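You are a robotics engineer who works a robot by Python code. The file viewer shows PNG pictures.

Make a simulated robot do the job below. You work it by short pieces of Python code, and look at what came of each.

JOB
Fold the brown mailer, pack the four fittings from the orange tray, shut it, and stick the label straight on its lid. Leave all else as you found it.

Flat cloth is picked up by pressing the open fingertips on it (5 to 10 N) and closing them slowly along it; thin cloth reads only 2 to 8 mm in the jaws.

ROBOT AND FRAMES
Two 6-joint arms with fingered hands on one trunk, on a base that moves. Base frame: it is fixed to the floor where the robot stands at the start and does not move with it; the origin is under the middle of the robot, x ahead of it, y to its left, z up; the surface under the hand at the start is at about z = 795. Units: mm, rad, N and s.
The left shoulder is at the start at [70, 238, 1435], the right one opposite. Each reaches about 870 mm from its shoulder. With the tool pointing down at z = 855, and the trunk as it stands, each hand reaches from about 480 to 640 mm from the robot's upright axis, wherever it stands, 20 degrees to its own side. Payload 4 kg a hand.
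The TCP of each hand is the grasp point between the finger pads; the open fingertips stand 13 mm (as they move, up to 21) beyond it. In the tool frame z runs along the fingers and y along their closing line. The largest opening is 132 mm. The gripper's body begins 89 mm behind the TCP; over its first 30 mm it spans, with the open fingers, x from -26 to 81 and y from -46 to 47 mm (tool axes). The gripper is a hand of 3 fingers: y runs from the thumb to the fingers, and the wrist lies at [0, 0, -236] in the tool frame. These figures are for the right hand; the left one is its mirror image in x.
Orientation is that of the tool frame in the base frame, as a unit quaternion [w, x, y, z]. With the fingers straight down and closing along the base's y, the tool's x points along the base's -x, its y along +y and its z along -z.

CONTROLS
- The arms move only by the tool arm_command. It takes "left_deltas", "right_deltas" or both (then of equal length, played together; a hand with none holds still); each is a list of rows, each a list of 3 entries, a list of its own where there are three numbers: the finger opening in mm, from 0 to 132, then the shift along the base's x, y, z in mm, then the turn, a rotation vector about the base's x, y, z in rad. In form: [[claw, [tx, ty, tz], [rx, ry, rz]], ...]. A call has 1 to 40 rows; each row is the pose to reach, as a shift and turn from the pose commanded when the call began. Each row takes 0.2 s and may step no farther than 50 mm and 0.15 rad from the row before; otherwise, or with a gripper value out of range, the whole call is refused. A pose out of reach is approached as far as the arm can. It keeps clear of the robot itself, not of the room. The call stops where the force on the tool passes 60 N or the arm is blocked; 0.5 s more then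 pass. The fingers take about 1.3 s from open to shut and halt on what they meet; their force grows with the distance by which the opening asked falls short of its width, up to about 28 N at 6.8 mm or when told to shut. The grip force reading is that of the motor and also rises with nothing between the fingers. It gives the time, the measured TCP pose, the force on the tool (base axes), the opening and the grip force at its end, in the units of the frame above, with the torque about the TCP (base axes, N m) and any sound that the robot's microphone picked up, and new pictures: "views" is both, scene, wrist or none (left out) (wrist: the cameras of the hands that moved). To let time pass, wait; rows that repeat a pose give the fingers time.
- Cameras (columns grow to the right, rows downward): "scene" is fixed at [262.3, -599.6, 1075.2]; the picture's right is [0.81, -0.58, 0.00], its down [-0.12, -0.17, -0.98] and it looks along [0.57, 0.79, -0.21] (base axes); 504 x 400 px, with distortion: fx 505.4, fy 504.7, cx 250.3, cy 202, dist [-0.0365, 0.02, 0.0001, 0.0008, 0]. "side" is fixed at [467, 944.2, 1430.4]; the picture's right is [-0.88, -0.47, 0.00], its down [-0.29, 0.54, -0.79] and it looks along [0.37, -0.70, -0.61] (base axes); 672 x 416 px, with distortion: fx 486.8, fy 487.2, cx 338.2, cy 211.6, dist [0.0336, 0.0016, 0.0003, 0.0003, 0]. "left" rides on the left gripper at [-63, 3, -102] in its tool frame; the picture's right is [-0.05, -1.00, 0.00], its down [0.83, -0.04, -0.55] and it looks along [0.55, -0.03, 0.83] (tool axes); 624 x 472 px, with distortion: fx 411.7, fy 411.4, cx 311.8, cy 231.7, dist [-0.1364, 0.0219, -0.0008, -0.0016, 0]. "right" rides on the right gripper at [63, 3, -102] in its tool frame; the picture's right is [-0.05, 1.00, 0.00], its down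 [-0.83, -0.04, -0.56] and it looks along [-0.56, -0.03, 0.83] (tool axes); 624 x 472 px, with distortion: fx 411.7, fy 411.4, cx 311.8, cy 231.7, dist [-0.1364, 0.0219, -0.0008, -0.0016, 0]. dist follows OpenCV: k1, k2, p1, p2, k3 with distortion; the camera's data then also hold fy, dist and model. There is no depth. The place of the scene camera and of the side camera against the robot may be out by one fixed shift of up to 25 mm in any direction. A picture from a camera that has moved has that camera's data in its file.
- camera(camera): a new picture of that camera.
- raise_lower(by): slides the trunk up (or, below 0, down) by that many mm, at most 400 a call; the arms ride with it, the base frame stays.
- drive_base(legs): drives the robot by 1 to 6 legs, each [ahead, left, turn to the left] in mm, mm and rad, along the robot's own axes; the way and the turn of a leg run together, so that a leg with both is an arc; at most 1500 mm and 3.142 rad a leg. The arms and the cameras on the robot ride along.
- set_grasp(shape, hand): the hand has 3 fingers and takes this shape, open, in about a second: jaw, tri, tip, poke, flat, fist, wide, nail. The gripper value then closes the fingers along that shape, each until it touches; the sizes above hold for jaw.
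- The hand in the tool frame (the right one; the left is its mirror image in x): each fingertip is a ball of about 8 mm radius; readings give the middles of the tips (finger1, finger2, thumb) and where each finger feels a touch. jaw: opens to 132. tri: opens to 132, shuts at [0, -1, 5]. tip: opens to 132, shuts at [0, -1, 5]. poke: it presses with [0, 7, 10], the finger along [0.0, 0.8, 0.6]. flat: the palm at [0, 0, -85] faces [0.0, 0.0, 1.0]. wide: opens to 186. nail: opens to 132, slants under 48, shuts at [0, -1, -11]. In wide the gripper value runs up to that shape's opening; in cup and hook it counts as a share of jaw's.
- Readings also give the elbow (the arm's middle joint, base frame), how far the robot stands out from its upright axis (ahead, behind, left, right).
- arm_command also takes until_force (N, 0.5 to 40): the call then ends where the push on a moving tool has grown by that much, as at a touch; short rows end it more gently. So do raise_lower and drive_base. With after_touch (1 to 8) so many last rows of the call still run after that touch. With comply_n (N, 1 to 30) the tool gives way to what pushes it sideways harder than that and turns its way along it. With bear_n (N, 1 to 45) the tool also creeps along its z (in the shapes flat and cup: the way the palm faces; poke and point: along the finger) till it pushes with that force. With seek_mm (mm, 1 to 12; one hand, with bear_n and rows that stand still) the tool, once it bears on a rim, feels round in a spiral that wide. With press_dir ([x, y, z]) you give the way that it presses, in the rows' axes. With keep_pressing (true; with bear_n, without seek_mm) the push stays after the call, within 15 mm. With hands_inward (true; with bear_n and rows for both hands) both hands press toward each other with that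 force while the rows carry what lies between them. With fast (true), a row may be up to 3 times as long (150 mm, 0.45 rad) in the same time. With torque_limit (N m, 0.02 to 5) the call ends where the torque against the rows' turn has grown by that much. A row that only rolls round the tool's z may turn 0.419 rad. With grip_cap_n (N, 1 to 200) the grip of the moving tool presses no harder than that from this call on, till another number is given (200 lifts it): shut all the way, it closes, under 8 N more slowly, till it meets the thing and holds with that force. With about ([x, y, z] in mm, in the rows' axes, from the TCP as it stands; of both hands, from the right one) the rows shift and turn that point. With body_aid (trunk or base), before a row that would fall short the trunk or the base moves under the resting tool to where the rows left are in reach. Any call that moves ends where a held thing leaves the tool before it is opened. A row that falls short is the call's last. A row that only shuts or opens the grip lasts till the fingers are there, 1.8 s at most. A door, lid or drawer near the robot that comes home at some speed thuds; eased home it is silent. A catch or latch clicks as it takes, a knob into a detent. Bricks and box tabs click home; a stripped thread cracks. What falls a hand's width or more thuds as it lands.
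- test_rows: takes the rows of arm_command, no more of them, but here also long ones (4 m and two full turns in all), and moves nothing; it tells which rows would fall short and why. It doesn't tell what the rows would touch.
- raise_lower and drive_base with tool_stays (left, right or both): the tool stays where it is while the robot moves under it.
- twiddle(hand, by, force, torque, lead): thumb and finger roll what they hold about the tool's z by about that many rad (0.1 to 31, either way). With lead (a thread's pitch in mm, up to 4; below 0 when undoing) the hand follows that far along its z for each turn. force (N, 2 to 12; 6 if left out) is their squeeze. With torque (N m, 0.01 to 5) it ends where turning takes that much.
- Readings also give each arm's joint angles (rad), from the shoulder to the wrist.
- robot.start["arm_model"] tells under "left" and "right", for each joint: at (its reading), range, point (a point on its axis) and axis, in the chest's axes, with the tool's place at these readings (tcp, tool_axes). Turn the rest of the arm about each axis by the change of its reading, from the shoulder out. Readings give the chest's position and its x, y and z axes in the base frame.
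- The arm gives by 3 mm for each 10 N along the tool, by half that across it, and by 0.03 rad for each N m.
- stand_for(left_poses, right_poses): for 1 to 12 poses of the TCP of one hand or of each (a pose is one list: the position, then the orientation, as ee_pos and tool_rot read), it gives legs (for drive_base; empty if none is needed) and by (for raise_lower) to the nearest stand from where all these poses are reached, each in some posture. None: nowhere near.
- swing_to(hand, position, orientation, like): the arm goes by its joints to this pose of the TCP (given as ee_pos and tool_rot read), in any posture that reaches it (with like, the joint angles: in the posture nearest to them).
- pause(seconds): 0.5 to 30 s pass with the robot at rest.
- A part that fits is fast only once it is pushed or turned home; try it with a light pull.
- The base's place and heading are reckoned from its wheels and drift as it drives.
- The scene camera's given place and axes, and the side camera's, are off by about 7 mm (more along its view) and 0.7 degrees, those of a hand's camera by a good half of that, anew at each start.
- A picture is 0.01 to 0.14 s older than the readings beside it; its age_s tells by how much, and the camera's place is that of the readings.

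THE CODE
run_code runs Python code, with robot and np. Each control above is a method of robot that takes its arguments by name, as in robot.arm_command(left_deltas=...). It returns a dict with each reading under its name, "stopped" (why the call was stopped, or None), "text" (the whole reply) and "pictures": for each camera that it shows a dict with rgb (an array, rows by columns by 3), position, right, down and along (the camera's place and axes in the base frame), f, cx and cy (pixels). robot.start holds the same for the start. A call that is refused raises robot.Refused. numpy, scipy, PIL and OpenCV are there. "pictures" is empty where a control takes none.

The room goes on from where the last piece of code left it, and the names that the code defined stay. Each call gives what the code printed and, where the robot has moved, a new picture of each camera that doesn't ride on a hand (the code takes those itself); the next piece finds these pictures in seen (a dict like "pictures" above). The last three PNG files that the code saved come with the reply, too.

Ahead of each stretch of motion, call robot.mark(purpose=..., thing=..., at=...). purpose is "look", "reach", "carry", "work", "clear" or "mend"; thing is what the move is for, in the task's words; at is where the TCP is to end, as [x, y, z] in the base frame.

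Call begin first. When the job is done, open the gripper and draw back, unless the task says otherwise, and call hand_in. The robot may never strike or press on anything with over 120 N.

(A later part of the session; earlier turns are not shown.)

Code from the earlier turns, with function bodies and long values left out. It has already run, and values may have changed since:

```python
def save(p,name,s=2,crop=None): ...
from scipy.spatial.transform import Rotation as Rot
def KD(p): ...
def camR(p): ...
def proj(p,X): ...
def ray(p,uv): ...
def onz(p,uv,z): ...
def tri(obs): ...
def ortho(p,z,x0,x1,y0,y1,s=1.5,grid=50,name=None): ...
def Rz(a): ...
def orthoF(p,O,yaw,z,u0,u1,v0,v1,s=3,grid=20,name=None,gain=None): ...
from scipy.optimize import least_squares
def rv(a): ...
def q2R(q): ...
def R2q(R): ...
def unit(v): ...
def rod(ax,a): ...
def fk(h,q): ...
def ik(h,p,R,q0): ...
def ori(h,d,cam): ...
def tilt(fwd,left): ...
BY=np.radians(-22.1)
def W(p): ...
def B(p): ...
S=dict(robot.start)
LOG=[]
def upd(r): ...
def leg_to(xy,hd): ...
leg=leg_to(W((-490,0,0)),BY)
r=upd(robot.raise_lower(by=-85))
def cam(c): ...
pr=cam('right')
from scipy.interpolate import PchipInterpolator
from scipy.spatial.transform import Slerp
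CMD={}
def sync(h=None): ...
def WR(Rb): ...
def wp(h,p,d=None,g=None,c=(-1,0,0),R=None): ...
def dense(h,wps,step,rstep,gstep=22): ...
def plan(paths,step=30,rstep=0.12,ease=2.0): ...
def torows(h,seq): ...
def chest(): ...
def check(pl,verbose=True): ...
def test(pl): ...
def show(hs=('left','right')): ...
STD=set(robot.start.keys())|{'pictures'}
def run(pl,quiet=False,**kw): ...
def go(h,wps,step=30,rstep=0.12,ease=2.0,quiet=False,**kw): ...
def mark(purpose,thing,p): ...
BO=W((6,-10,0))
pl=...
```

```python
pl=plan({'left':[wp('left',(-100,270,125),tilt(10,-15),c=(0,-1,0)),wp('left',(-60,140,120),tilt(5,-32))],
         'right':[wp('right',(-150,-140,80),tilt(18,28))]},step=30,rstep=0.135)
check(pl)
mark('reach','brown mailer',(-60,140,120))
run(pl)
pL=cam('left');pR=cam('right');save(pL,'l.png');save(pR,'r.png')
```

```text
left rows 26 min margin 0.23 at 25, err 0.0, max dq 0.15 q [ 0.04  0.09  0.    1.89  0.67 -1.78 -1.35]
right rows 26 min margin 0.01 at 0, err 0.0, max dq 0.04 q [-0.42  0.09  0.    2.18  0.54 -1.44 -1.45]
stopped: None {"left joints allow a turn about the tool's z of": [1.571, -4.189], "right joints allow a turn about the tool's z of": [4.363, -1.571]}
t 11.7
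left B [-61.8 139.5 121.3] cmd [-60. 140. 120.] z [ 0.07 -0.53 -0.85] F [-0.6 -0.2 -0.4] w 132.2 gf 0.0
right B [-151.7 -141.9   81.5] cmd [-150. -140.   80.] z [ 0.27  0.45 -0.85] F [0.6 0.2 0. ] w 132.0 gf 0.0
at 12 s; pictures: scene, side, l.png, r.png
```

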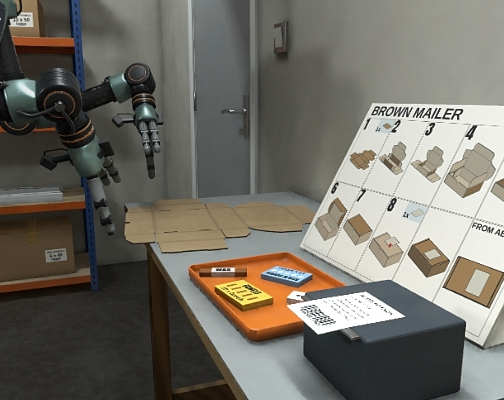

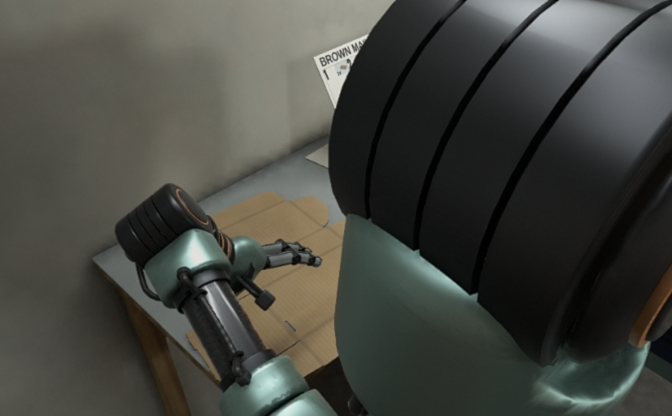

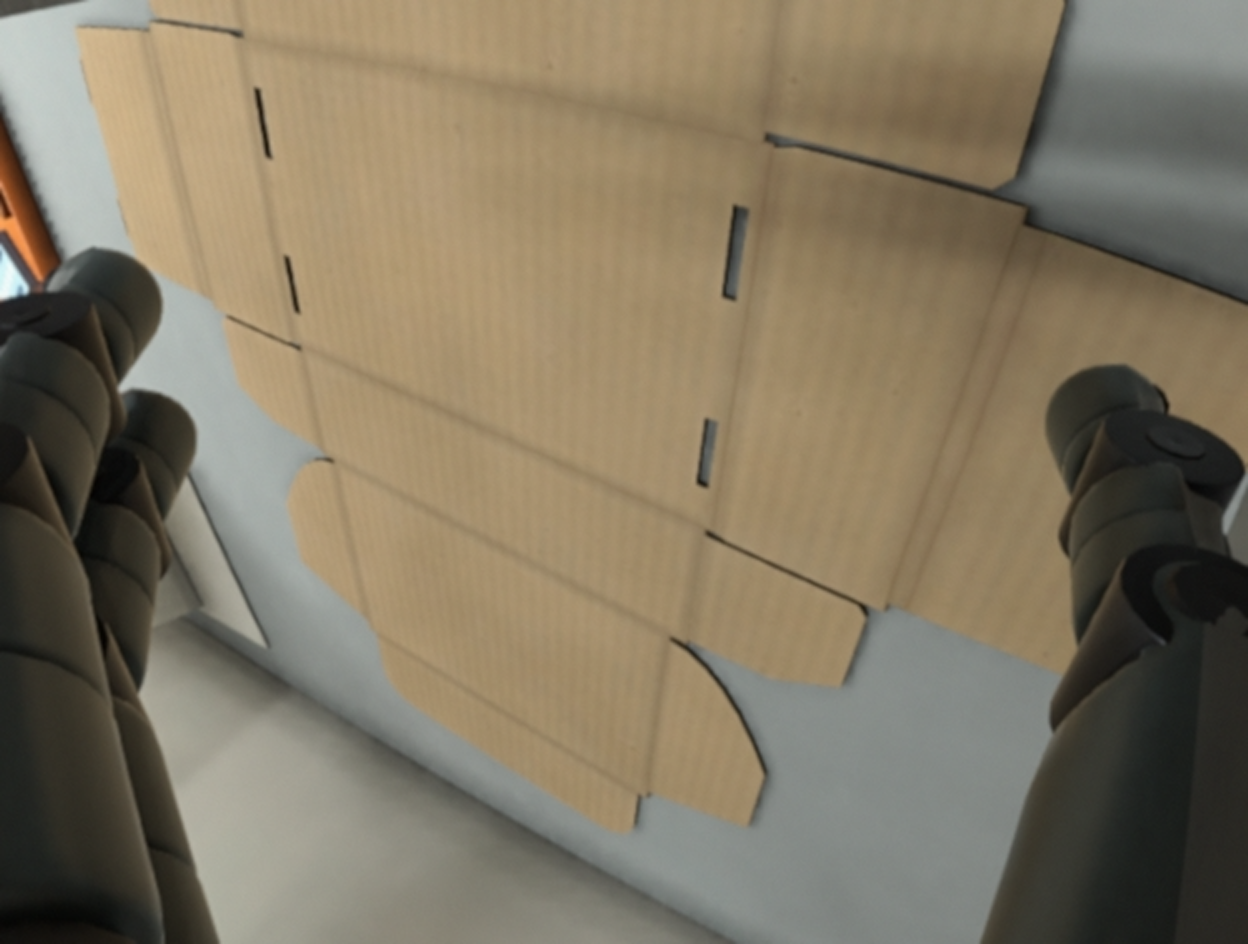

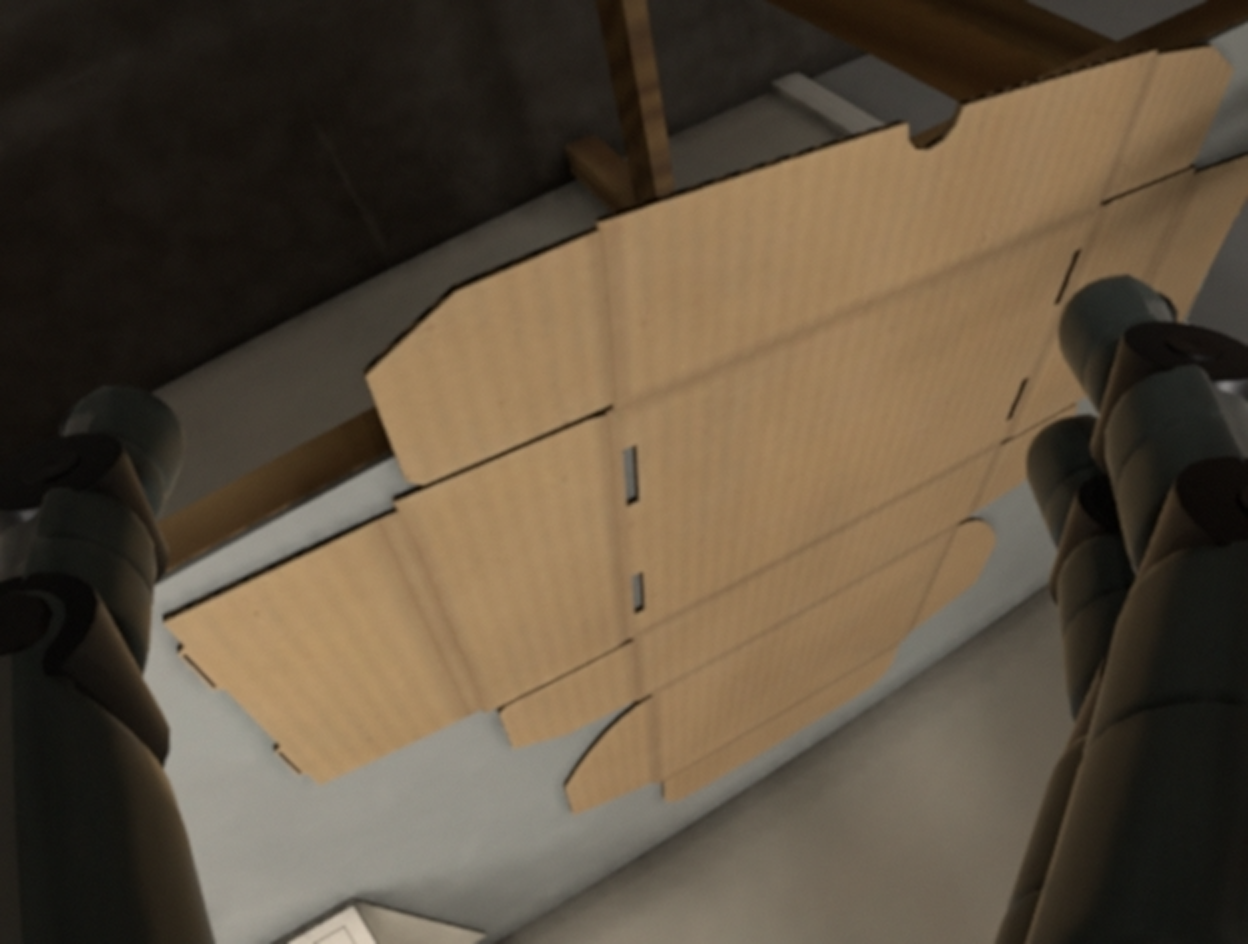

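```python
orthoF(pL,BO,BY,798,-150,340,-260,260,2.6,name='a.png',gain=(30,1.4));
orthoF(pR,BO,BY,798,-150,340,-260,260,2.6,name='b.png',gain=(30,1.4));
```

```text
at 12 s; pictures: a.png, b.png
```

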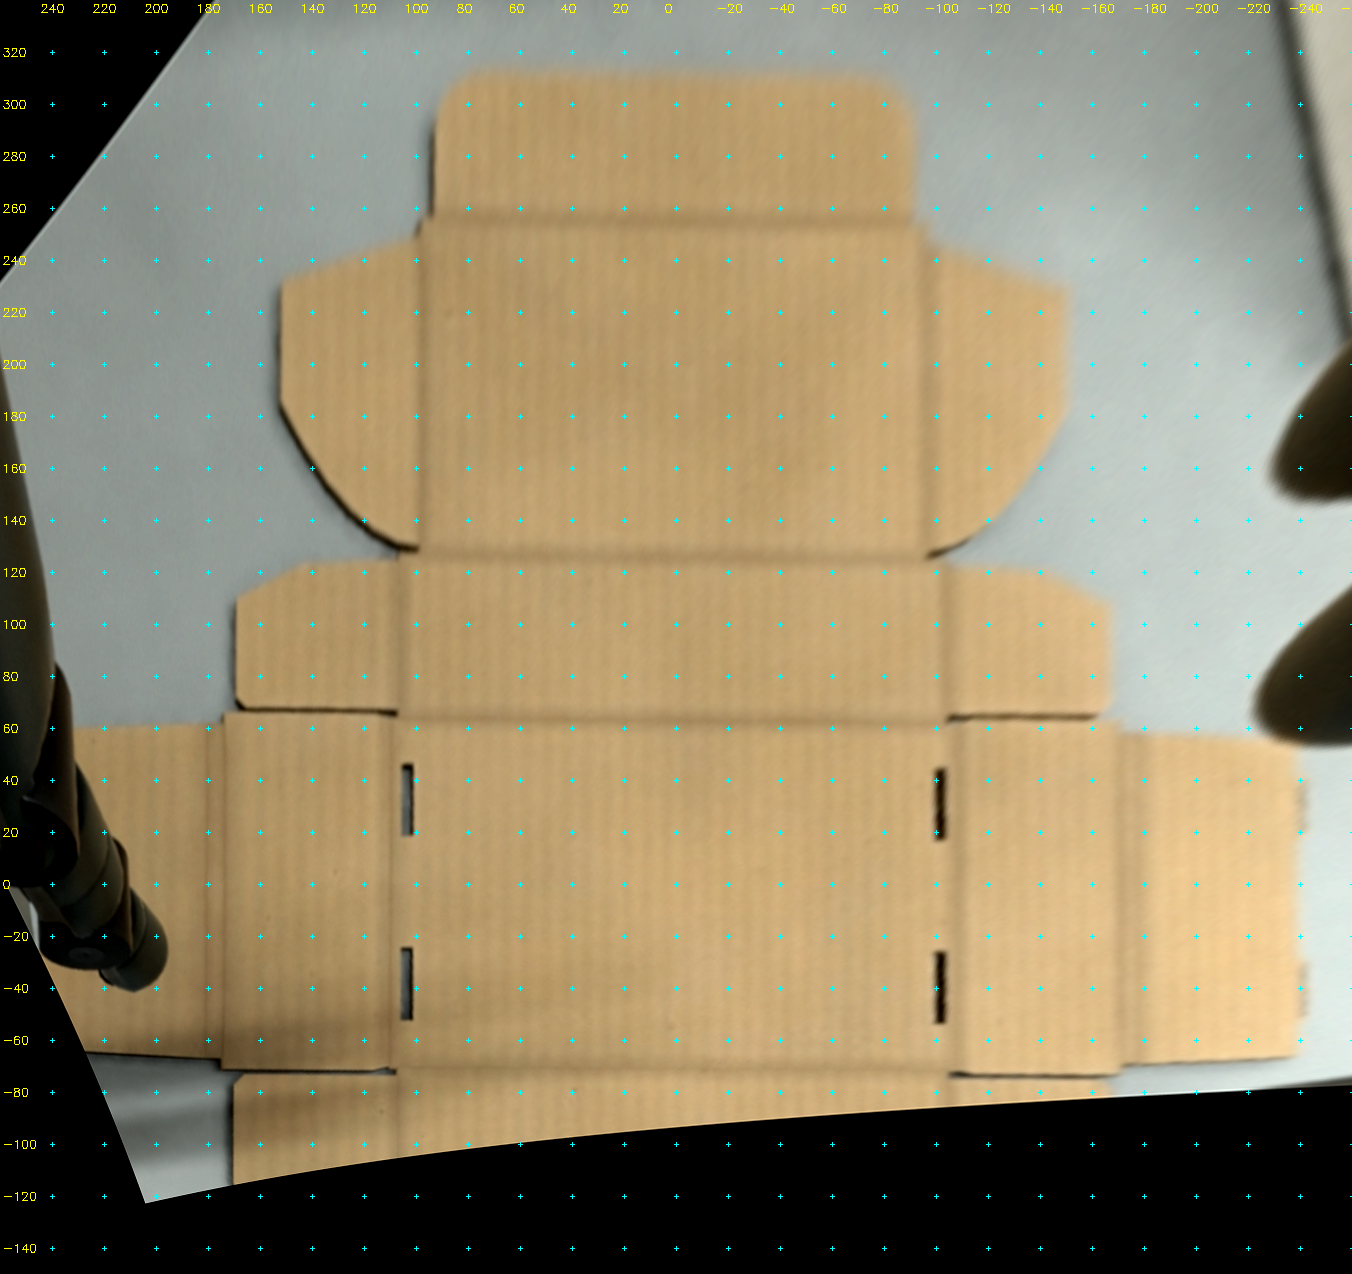

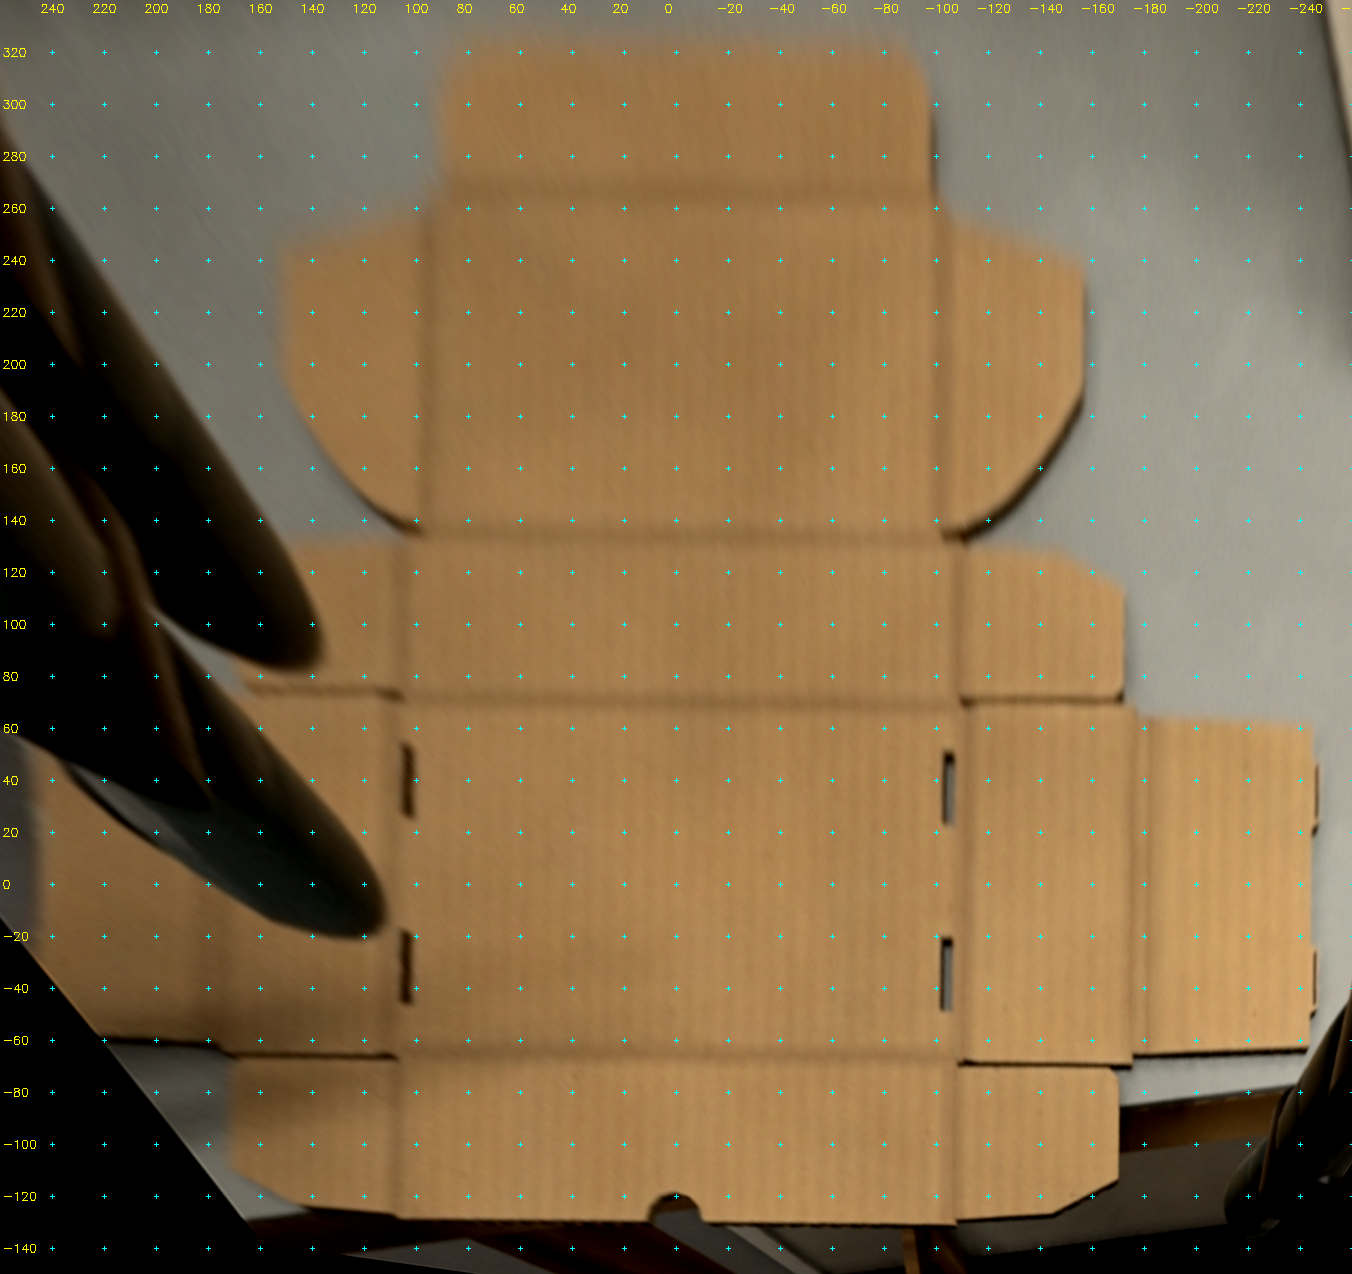

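```python
def toolpose(p):
    h=p['name']; return np.array(p['S'][h+'_ee_pos'],float),q2R(p['S'][h+'_tool_rot'])
from scipy.ndimage import map_coordinates, gaussian_filter
def ballfit(p,c0,r0,a0,a1):
    g=gaussian_filter(np.asarray(p['rgb']).astype(float),(0.7,0.7,0)); pts=[]
    for a in np.radians(np.arange(a0,a1,5)):
        rr=np.arange(r0-9,r0+9,0.25); xs=c0[0]+rr*np.cos(a); ys=c0[1]-rr*np.sin(a)
        v=np.stack([map_coordinates(g[...,k],[ys,xs],order=1) for k in range(3)],1)
        i=np.argmax(np.linalg.norm(np.diff(v,axis=0),axis=1)); pts.append(((xs[i]+xs[i+1])/2,(ys[i]+ys[i+1])/2))
    D=np.array([ray(p,q) for q in pts])
    s=least_squares(lambda x:(np.arccos(D@ray(p,x[:2]))-x[2])*400,[c0[0],c0[1],r0/450],loss='soft_l1',f_scale=0.3)
    return s.x,np.abs(s.fun).mean()
BALL=[]
for p,i,c0,r0,a0,a1 in [(pL,0,(53,150),26,-40,75),(pL,1,(75,218),22,-30,70),(pL,2,(550,209),26,80,215),(pr,0,(557,165),26,85,215),(pr,1,(537,232),22,95,205),(pr,2,(65,221),26,-25,80)]:
    x,e=ballfit(p,c0,r0,a0,a1); t,R=toolpose(p); tip=np.array(p['S'][p['name']+'_fingertips'][i]); X=t+R@tip
    print(p['name'],i,x[:2].round(1),'pred',proj(p,X).round(1),'radius',round(np.sin(x[2])*np.linalg.norm(X-p['position']),2),'res',round(e,2),tip)
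    BALL.append((p,X,x[:2],x[2]))
```

```text
left 0 [ 51.  152.1] pred [ 62.6 160.1] radius 8.16 res 0.12 [-11.3  73.8   4.7]
left 1 [ 73.4 219.3] pred [ 80.9 224.8] radius 7.54 res 0.14 [11.6 73.9  4.9]
left 2 [552.5 211.3] pred [545.7 215.8] radius 9.23 res 0.2 [ -0.2 -75.1   4.3]
right 0 [556.9 165.4] pred [563.3 156.6] radius 8.17 res 0.19 [12.5 74.   5.5]
right 1 [537.1 231.9] pred [543.9 225.9] radius 7.85 res 0.14 [-12.   73.8   5.2]
right 2 [ 61.9 221.9] pred [ 80.2 218.9] radius 8.89 res 0.62 [ -0.1 -75.7   3.1]
at 12 s; pictures: none, as the robot has not moved
```

```python
BO_old=np.array([775.,413.5,795.])
def o2px(p,O,z,u1,v1,s,col,row):
    X=Rz(BY)@np.array([u1-row/s,v1-col/s,0])+[O[0],O[1],z]; return proj(p,X)
fl={'slotB':[(407.5,799.5),(941,804)],'slotF':[(407,983.5),(940.5,987.5)],'wing':[(282,283),(1071,288)],'earB':[(238,598),(1112,605)],'outF':[(222,1068),(1122,1075)],'outB':[(224,713),None]}
fr={'slotB':[(407,780),(948,787)],'slotF':[(406,967),(946,974)],'wing':[(283,248),(1082,267)],'earB':[None,(1123,592)],'outF':[None,(1132,1063)],'outB':[None,(1136,705)],'fw':[(398,1216),(956,1222)],'inF':[None,(1307,1047)],'inB':[None,(1311,727)]}
fp={'slotB':[None,(287,1195)],'wing':[None,(496,391)],'earB':[None,(559,887)],'outB':[None,(577,1065)],'inB':[None,(849,1097)]}
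OBS=[]
for p,f,O,z,a in [(pL,fl,BO,798,(340,260,2.6)),(pR,fr,BO,798,(340,260,2.6)),(pr,fp,BO_old,797,(340,-40,4))]:
    for k,v in f.items():
        for sg,c in zip((1,-1),v):
            if c: OBS.append((p,k,sg,o2px(p,O,z,*a,*c)))
F0={'slot':(35,102.5),'wing':(234,152),'earB':(112,169),'out':(68,173),'fw':(-130,106),'in':(61,241)}
def fpos(F,k,sg):
    if k in F: return np.array([F[k][0],sg*F[k][1],0])
    a=F[k[:-1]]; return np.array([a[0]*(1 if k[-1]=='B' else -1),sg*a[1],0])
HE={'left':np.zeros(6),'right':np.zeros(6)}
def fix(p,he=None):
    if p['name'] not in HE: return p
    he=HE[p['name']] if he is None else he
    t,R=toolpose(p); q=dict(p); q['position']=p['position']+R@he[:3]; D=rv(R@he[3:])
    for k in('right','down','along'): q[k]=D@p[k]
    return q
def unpack(x):
    return {'left':x[0:6],'right':x[6:12]},x[12:16],{k:x[16+2*i:18+2*i] for i,k in enumerate(F0)}
def res(x):
    he,b,F=unpack(x); r=[]
    for p,k,sg,uv in OBS: r+=list((proj(fix(p,he[p['name']]),b[:3]+Rz(b[3])@fpos(F,k,sg))-uv)/1.0)
    for p,X,uv,_ in BALL: r+=list((proj(fix(p,he[p['name']]),X)-uv)/2.0)
    for h in he: r+=list(he[h][:3]/3)+list(he[h][3:]/0.005)
    return np.array(r)
x0=np.r_[np.zeros(12),BO[0],BO[1],798,BY,np.ravel(list(F0.values()))]
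s=least_squares(res,x0,loss='soft_l1'); he,b,F=unpack(s.x)
print(he,b,np.degrees(b[3]),F); print(s.fun.round(1))
print(np.sqrt(np.diag(np.linalg.inv(s.jac.T@s.jac))).round(3)[:16])
```

```text
{'left': array([ 3.45283182e+00, -1.09777615e+00,  2.58704071e+00, -3.14167780e-03,
        2.05092469e-03,  2.90815680e-03]), 'right': array([-2.51883184e-01,  4.24939433e+00,  3.22257858e+00,  2.78985872e-03,
        2.90805255e-03, -1.10176829e-03])} [ 7.76473271e+02  4.03450691e+02  7.98408050e+02 -3.93613453e-01] -22.552389598845906 {'slot': array([ 35.16178155, 101.83449413]), 'wing': array([232.78941353, 150.76751978]), 'earB': array([111.39218755, 167.24965945]), 'out': array([ 67.7342337 , 172.18255003]), 'fw': array([-128.80498739,  105.75770771]), 'in': array([ 60.59525782, 238.99714657])}
[-0.4  0.1 -0.   0.1 -0.1 -0.1 -0.1 -0.1 -0.3  0.2  0.3 -0.3  0.2  0.2
 -0.1 -0.4  0.2  0.2 -0.5  0.2 -0.   0.4 -0.6  0.1 -0.6 -0.3 -0.7  0.1
 -0.9 -0.   0.6 -0.8 -0.3  0.1 -0.1  0.4 -0.1 -0.2  0.2 -0.3  0.2  0.2
  0.  -0.1 -0.3  0.1  0.  -0.1 -0.1 -0.2  0.5  0.5  0.6  0.1  0.4 -0.1
  0.3 -0.   1.4  0.  -0.   0.  -0.1 -0.9 -0.1 -1.6  0.1  0.5  1.1  1.4
  1.2 -0.4  0.9 -0.6  0.4  0.6 -0.1  1.4  1.1  0.6  0.6 -0.2]
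[0.556 0.671 0.647 0.002 0.003 0.002 0.67  0.724 0.731 0.003 0.002 0.002
 0.555 0.489 0.626 0.002]
at 12 s; pictures: none, as the robot has not moved
```

```python
HE.update(he); BO=np.array([b[0],b[1],795.4]); BY=b[3]
def tipat(h,c,d,off,g=None,cam_=(-1,0,0)):
    "waypoint that puts the tool point off at c (box frame)"
    R=ori(h,d,cam_); return wp(h,np.asarray(c,float)-R@np.asarray(off,float),g=g,R=R)
TH=(0,-9,4); F2R=(-12,8,5)
dL=tilt(0,-40); dR=tilt(25,28)
pl=plan({'left':[tipat('left',(-15,100,65),tilt(2,-37),TH,0),tipat('left',(0,75,19),dL,TH,0)],
         'right':[tipat('right',(-160,-85,35),dR,F2R,0),tipat('right',(-138,-65,-18),dR,F2R,0)]},step=22)
check(pl); test(pl)
mark('reach','brown mailer: floor and front wall',B(pl['left'][-1][0]))
run(pl)
mark('work','brown mailer: hold the floor down',B(pl['left'][-1][0])-[0,0,7])
r=upd(robot.arm_command(left_deltas=[[0,[0,0,0],[0,0,0]]]*3,bear_n=10,press_dir=[0,0,-1],keep_pressing=True)); sync('left'); print(r['text'])
def tips(h): return np.array([B(np.array(S[h+'_ee_pos'])+q2R(S[h+'_tool_rot'])@t) for t in S[h+'_fingertips']]).round(1)
print(tips('left'),tips('right'))
pL=cam('left');pR=cam('right');save(pL,'l.png');save(pR,'r.png');save(cam('scene'),'a.png',5,(40,90,300,290))
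```

```text
left rows 11 min margin 0.23 at 0, err 0.0, max dq 0.10 q [ 0.26 -0.04  0.    1.26  0.67 -1.53 -1.59]
right rows 11 min margin 0.16 at 9, err 0.0, max dq 0.09 q [-0.48 -0.24  0.    1.85  0.34 -1.04 -1.75]
right hand would fall short: row 6, 7, 8, 9, 10, 11 (row 6: the arm would meet the robot's body; short by 11.0 mm and 0.017 rad; the last pose is in reach with the trunk moved by 100.0 mm; with body_aid the robot looks for a place from which the rows are in reach)
left fingertips at the last pose, as now bent (base frame): [[768.0, 418.0, 868.0], [790.0, 409.0, 868.0], [823.0, 520.0, 773.0]]
right fingertips at the last pose, as now bent (base frame): [[626.0, 461.0, 801.0], [645.0, 449.0, 809.0], [584.0, 333.0, 736.0]]
stopped: None {'right hand out of reach, approached as far as the arm can': "row 6 (row 6: the arm would meet the robot's body; short by 9.0 mm and 0.017 rad)", "left joints allow a turn about the tool's z of": [1.571, -4.363], "right joints allow a turn about the tool's z of": [4.538, -1.222]}
t 13.3
left B [-25.9 104.8  89.4] cmd [ 0.  70.7 27.8] z [ 0.04 -0.59 -0.81] F [-0.1 -0.3 -0.7] w 57.0 gf 0.0
right B [-168.7 -105.7   53.8] cmd [-151.   -72.1  -21.7] z [ 0.35  0.44 -0.83] F [-0.5  0.4 -0.5] w 55.9 gf 0.0
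time_s: 15.7
left_ee_pos: [792.2, 511.3, 875.9]
left_tool_rot: [0.306, 0.934, -0.177, -0.041]
left_contact_force: [-0.7, -0.5, -0.6]
left_mean force: [0.46, 0.17, -0.01]
left_still pressing with: 10
left_moment: [-0.03, -0.03, -0.01]
left_grip_width: 0.0
left_grasp_force: 27.9
left_shape: jaw
left_fingertips: [[-11.3, 0.3, 3.7], [11.2, -0.6, 3.4], [-0.1, -1.6, 0.3]]
left_joint angles: [0.134, 0.016, 0.0, 1.63, 0.648, -1.684, -1.45]
left_elbow: [540.6, 766.2, 1036.6]
right_ee_pos: [579.8, 370.9, 849.4]
right_tool_rot: [0.215, 0.229, 0.928, 0.2]
right_contact_force: [-0.6, -0.4, 0.5]
right_mean force: [-0.28, 0.13, 0.03]
right_moment: [-0.02, -0.03, 0.0]
right_grip_width: 25.4
right_grasp_force: 0.0
right_shape: jaw
right_fingertips: [[11.7, 20.1, 4.3], [-12.0, 20.2, 4.2], [0.6, -22.2, 4.3]]
right_joint angles: [-0.557, -0.155, 0.0, 2.164, 0.379, -1.283, -1.635]
right_elbow: [181.5, 446.5, 1065.7]
left joints allow a turn about the tool's z of: [1.396, -4.363]
trunk travel left (down, up): [-796.0, 144.0]
robot x, y, heading: [319.7, 593.4, -0.393]
stands out: [503.0, 241.0, 297.0, 300.0]
chest position: [321.5, 594.9, 1349.3]
chest axes: [[0.9233, -0.3841, -0.0012], [0.3841, 0.9233, -0.0002], [0.0012, -0.0003, 1.0]]
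[[-38.  102.9  77.3]
 [-15.5 104.5  77.8]
 [-26.9 106.8  79.3]] [[-178.6  -83.9   56.3]
 [-156.4  -87.8   63.7]
 [-168.2 -123.1   39.8]]
at 16 s; pictures: scene, side, l.png, r.png, a.png
```

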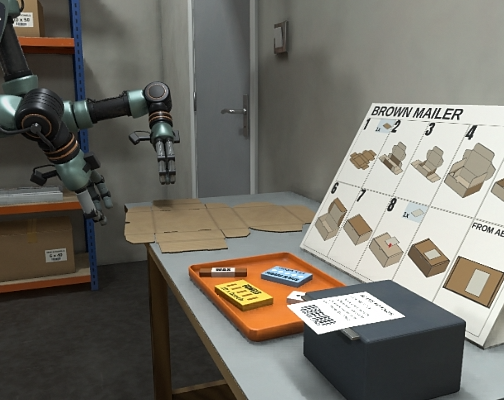

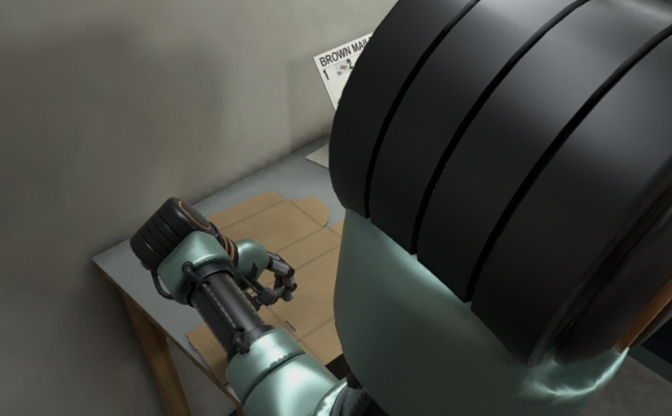

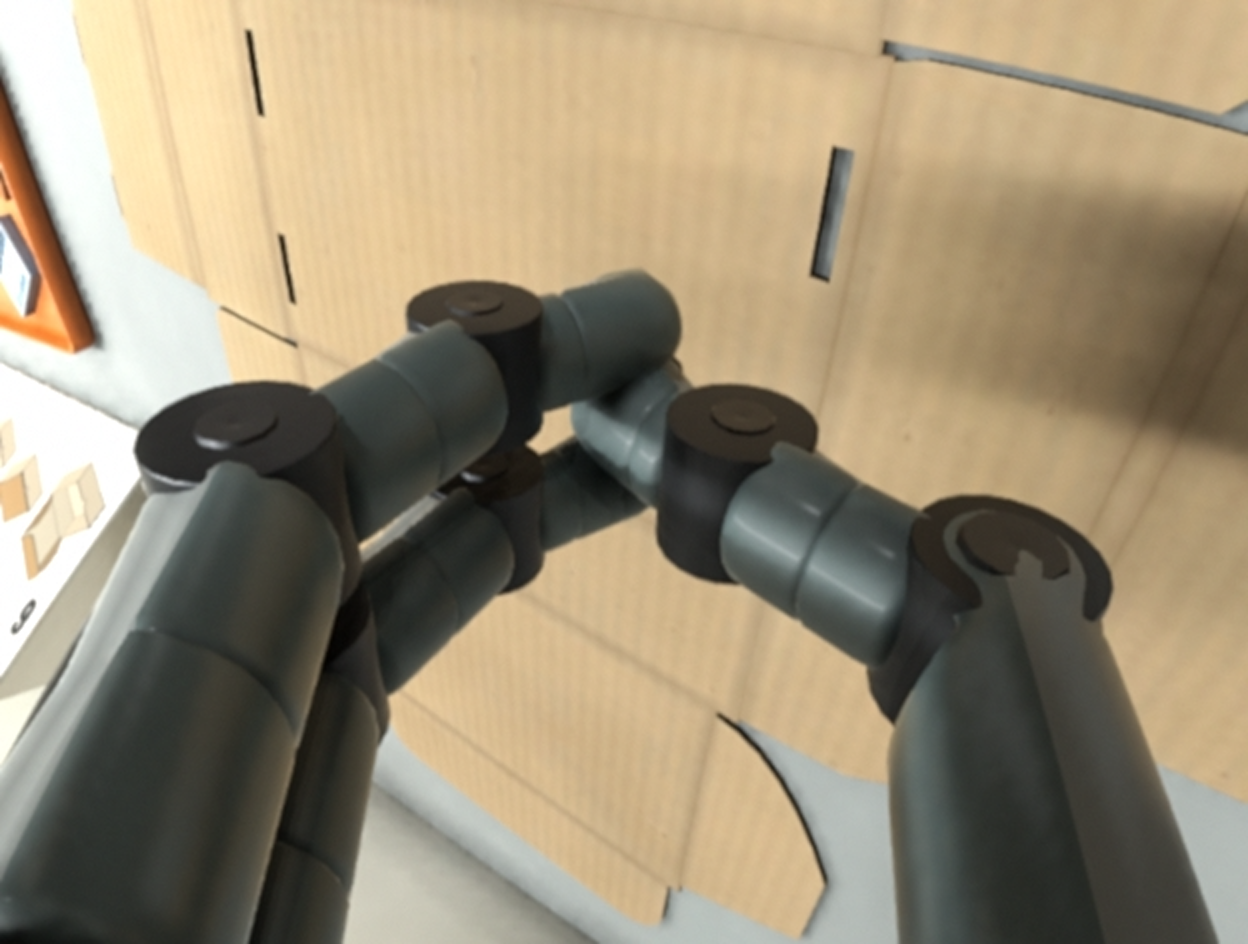

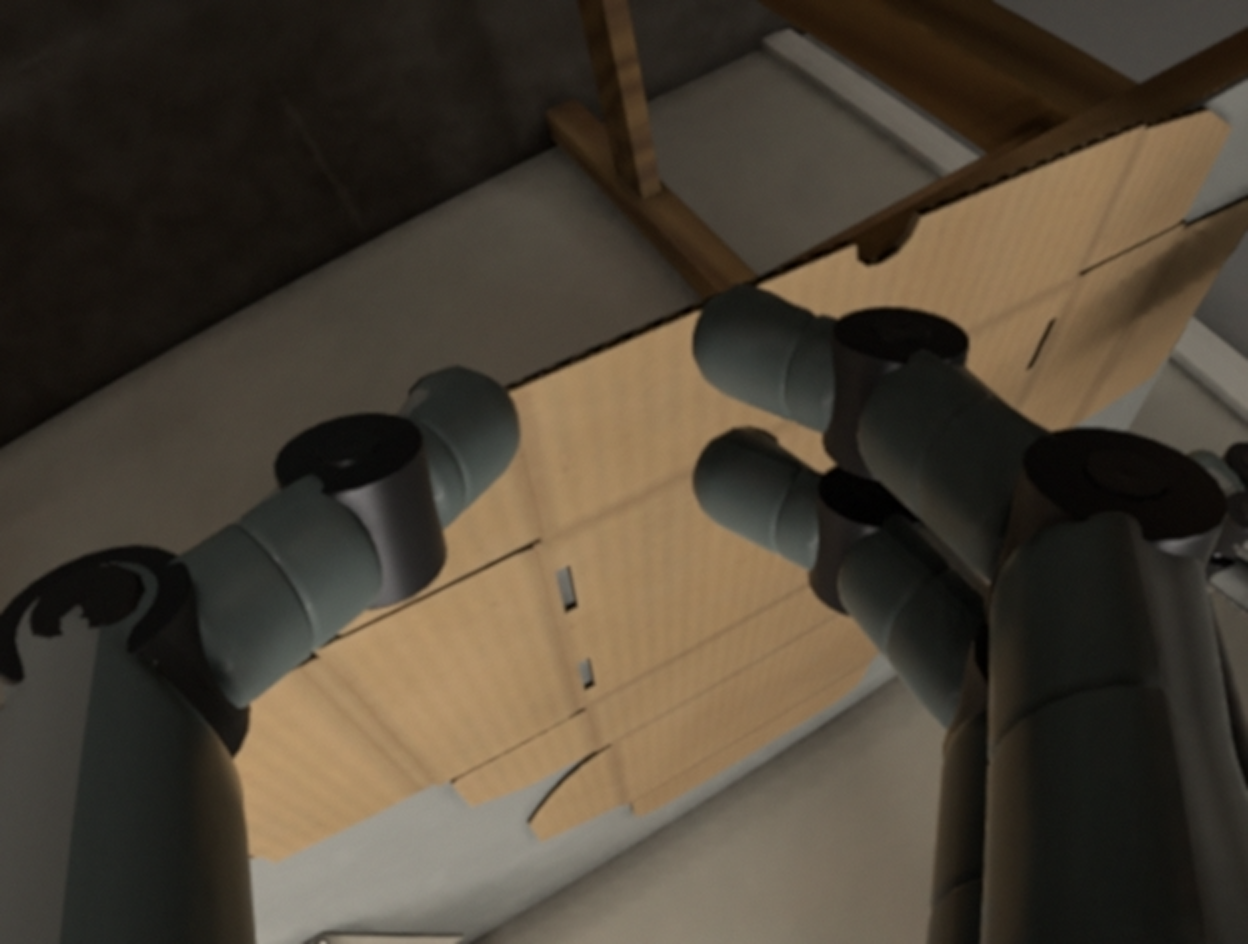

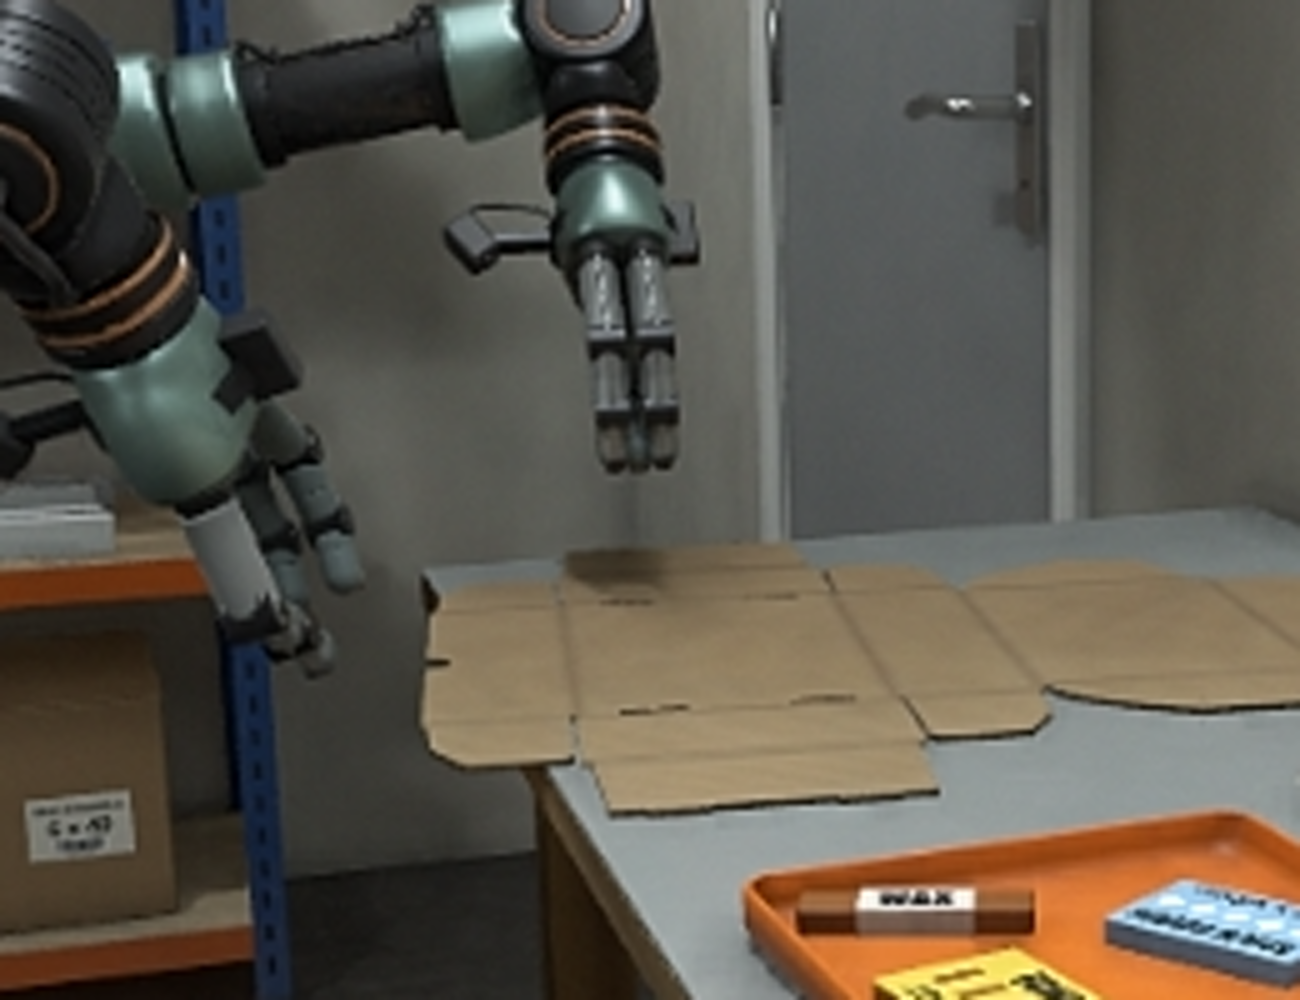

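```python
def intool(p,uv,x):
    q=fix(p); t,R=toolpose(p); o=R.T@(q['position']-t); d=R.T@ray(q,uv); return (o+d*(x-o[0])/d[0]).round(1)
print('L finger: dist',intool(pL,(238,150),-22),'mid',intool(pL,(118,211),-24),'thumb: dist',intool(pL,(372,207),-12),'mid',intool(pL,(506,270),-14))
print('R finger: dist',intool(pR,(450,165),22),'mid',intool(pR,(562,234),24),'thumb: dist',intool(pR,(173,224),12),'mid',intool(pR,(43,298),14))
def test(pl,verbose=True):
    n=len(next(iter(pl.values()))); k=max(1,int(np.ceil(n/40)))
    r=robot.test_rows(**{h+'_deltas':torows(h,s[k-1::k][:40]) for h,s in pl.items()})
    ok='every row is in reach' in r['text']
    if not ok and verbose: print(r['text'].split('fingertips')[0][:500])
    return ok
def run(pl,quiet=False,**kw):
    if not test(pl): raise Exception('not in reach')
    n=len(next(iter(pl.values())))
    for a in range(0,n,40):
        r=upd(robot.arm_command(**{h+'_deltas':torows(h,s[a:a+40]) for h,s in pl.items()},**kw))
        extra={k:v for k,v in r.items() if k not in STD and 'joints allow' not in k}
        short=any('out of reach' in k for k in extra)
        if r['stopped'] or extra: print('stopped:',r['stopped'],extra)
        for h,s in pl.items():
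            CMD[h]=list(s[a:a+40][-1])
            if r['stopped'] or short or 'bear_n' in kw or 'comply_n' in kw: sync(h)
        if short: show(); raise Exception('fell short')
        if r['stopped']: break
    if not quiet: print('t',S['time_s']); show(pl.keys())
    return r
sync(); CMD['right'][2]=25.4; CMD['left'][2]=0
for lt,v in [(35,-80),(42,-80),(48,-80)]:
    dR=tilt(28,lt)
    pl=plan({'right':[tipat('right',(-140,v,-18),dR,F2R,3),tipat('right',(-120,v,18),dR,F2R,3),tipat('right',(-60,v,48),dR,F2R,3)]},step=22)
    check(pl); print(lt,test(pl))
```

```text
L finger: dist [-22.   13.6 -17.7] mid [-24.   27.6 -47.7] thumb: dist [-12.  -16.1 -22.4] mid [-14.  -37.2 -45.8]
R finger: dist [ 22.   36.2 -14.3] mid [ 24.   45.8 -46. ] thumb: dist [ 12.  -28.1 -18.5] mid [ 14.  -45.2 -45.8]
right rows 11 min margin 0.25 at 0, err 0.0, max dq 0.10 q [-0.27 -0.1   0.    1.88  0.51 -1.21 -1.58]
35 True
right rows 11 min margin 0.26 at 0, err 0.0, max dq 0.12 q [-0.25 -0.01  0.    1.82  0.72 -1.2  -1.57]
42 True
right rows 11 min margin 0.26 at 0, err 0.0, max dq 0.16 q [-0.22  0.05  0.    1.74  0.9  -1.19 -1.6 ]
48 True
at 16 s; pictures: scene, side
```

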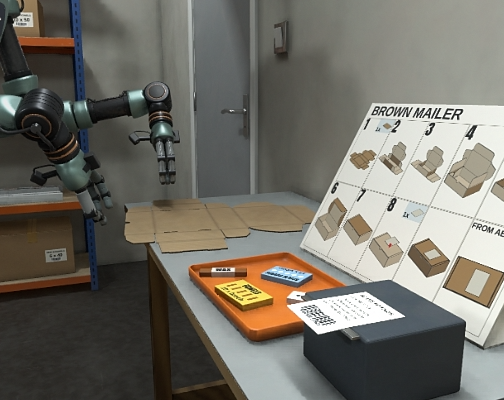

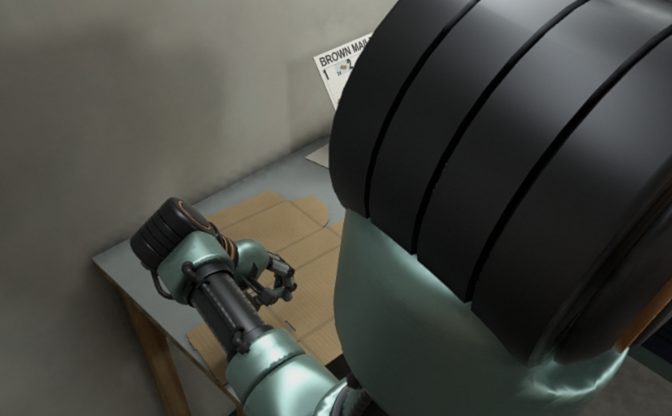

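```python
dR=tilt(28,38); F2R=(-12,9.5,4.5); dL=tilt(0,-38)
pl=plan({'left':[tipat('left',(-3,78,38),dL,(0,0,3),0),tipat('left',(0,75,16),dL,(0,0,3),0)],
         'right':[tipat('right',(-150,-78,5),dR,F2R,3),tipat('right',(-135,-75,-20),dR,F2R,3)]},step=18)
check(pl)
mark('reach','brown mailer: floor and front wall',B(pl['left'][-1][0]))
run(pl)
mark('work','brown mailer: hold the floor down',B(pl['left'][-1][0])-[0,0,7])
def hold(h,n=10):
    r=upd(robot.arm_command(**{h+'_deltas':[[CMD[h][2],[0,0,0],[0,0,0]]]*3},bear_n=n,press_dir=[0,0,-1],keep_pressing=True)); sync(h)
    print({k:v for k,v in r.items() if k not in STD and 'joints allow' not in k},r['stopped']); show([h]); return r
hold('left')
print(tips('left'),tips('right'))
pR=cam('right');save(pR,'r.png');save(cam('scene'),'a.png',5,(40,90,300,290))
```

```text
left rows 7 min margin 0.33 at 0, err 0.0, max dq 0.08 q [ 0.27 -0.04  0.    1.24  0.63 -1.52 -1.6 ]
right rows 7 min margin 0.25 at 0, err 0.0, max dq 0.10 q [-0.45 -0.07  0.    1.77  0.69 -0.99 -1.77]
t 17.6
left B [-0.5 76.9 19.8] cmd [ 0.  76.8 18.4] z [-0.   -0.62 -0.79] F [-0.3  0.6  1.2] w 0.0 gf 27.7
right B [-147.8  -81.7  -27.5] cmd [-147.8  -82.2  -26.2] z [ 0.38  0.57 -0.73] F [-0.3 -0.   0.3] w 2.9 gf 0.1
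{'left_mean force': [-0.53, 1.36, 7.09], 'left_still pressing with': 10, 'left_touch': [None, None, [-0.1, -3.5, 6.0]], 'right_mean force': [0.27, -0.05, 0.23]} None
left B [-0.6 78.  13.6] cmd [-0.6 78.  13.6] z [-0.   -0.62 -0.78] F [-3.5  1.1 13.7] w 0.0 gf 4.9
[[-13.   74.3   9.7]
 [ 11.2  73.6   9.9]
 [ -0.7  79.   12.4]] [[-157.9  -68.   -29.7]
 [-135.8  -73.9  -21.1]
 [-148.8  -87.5  -36.4]]
at 19 s; pictures: scene, side, r.png, a.png
```

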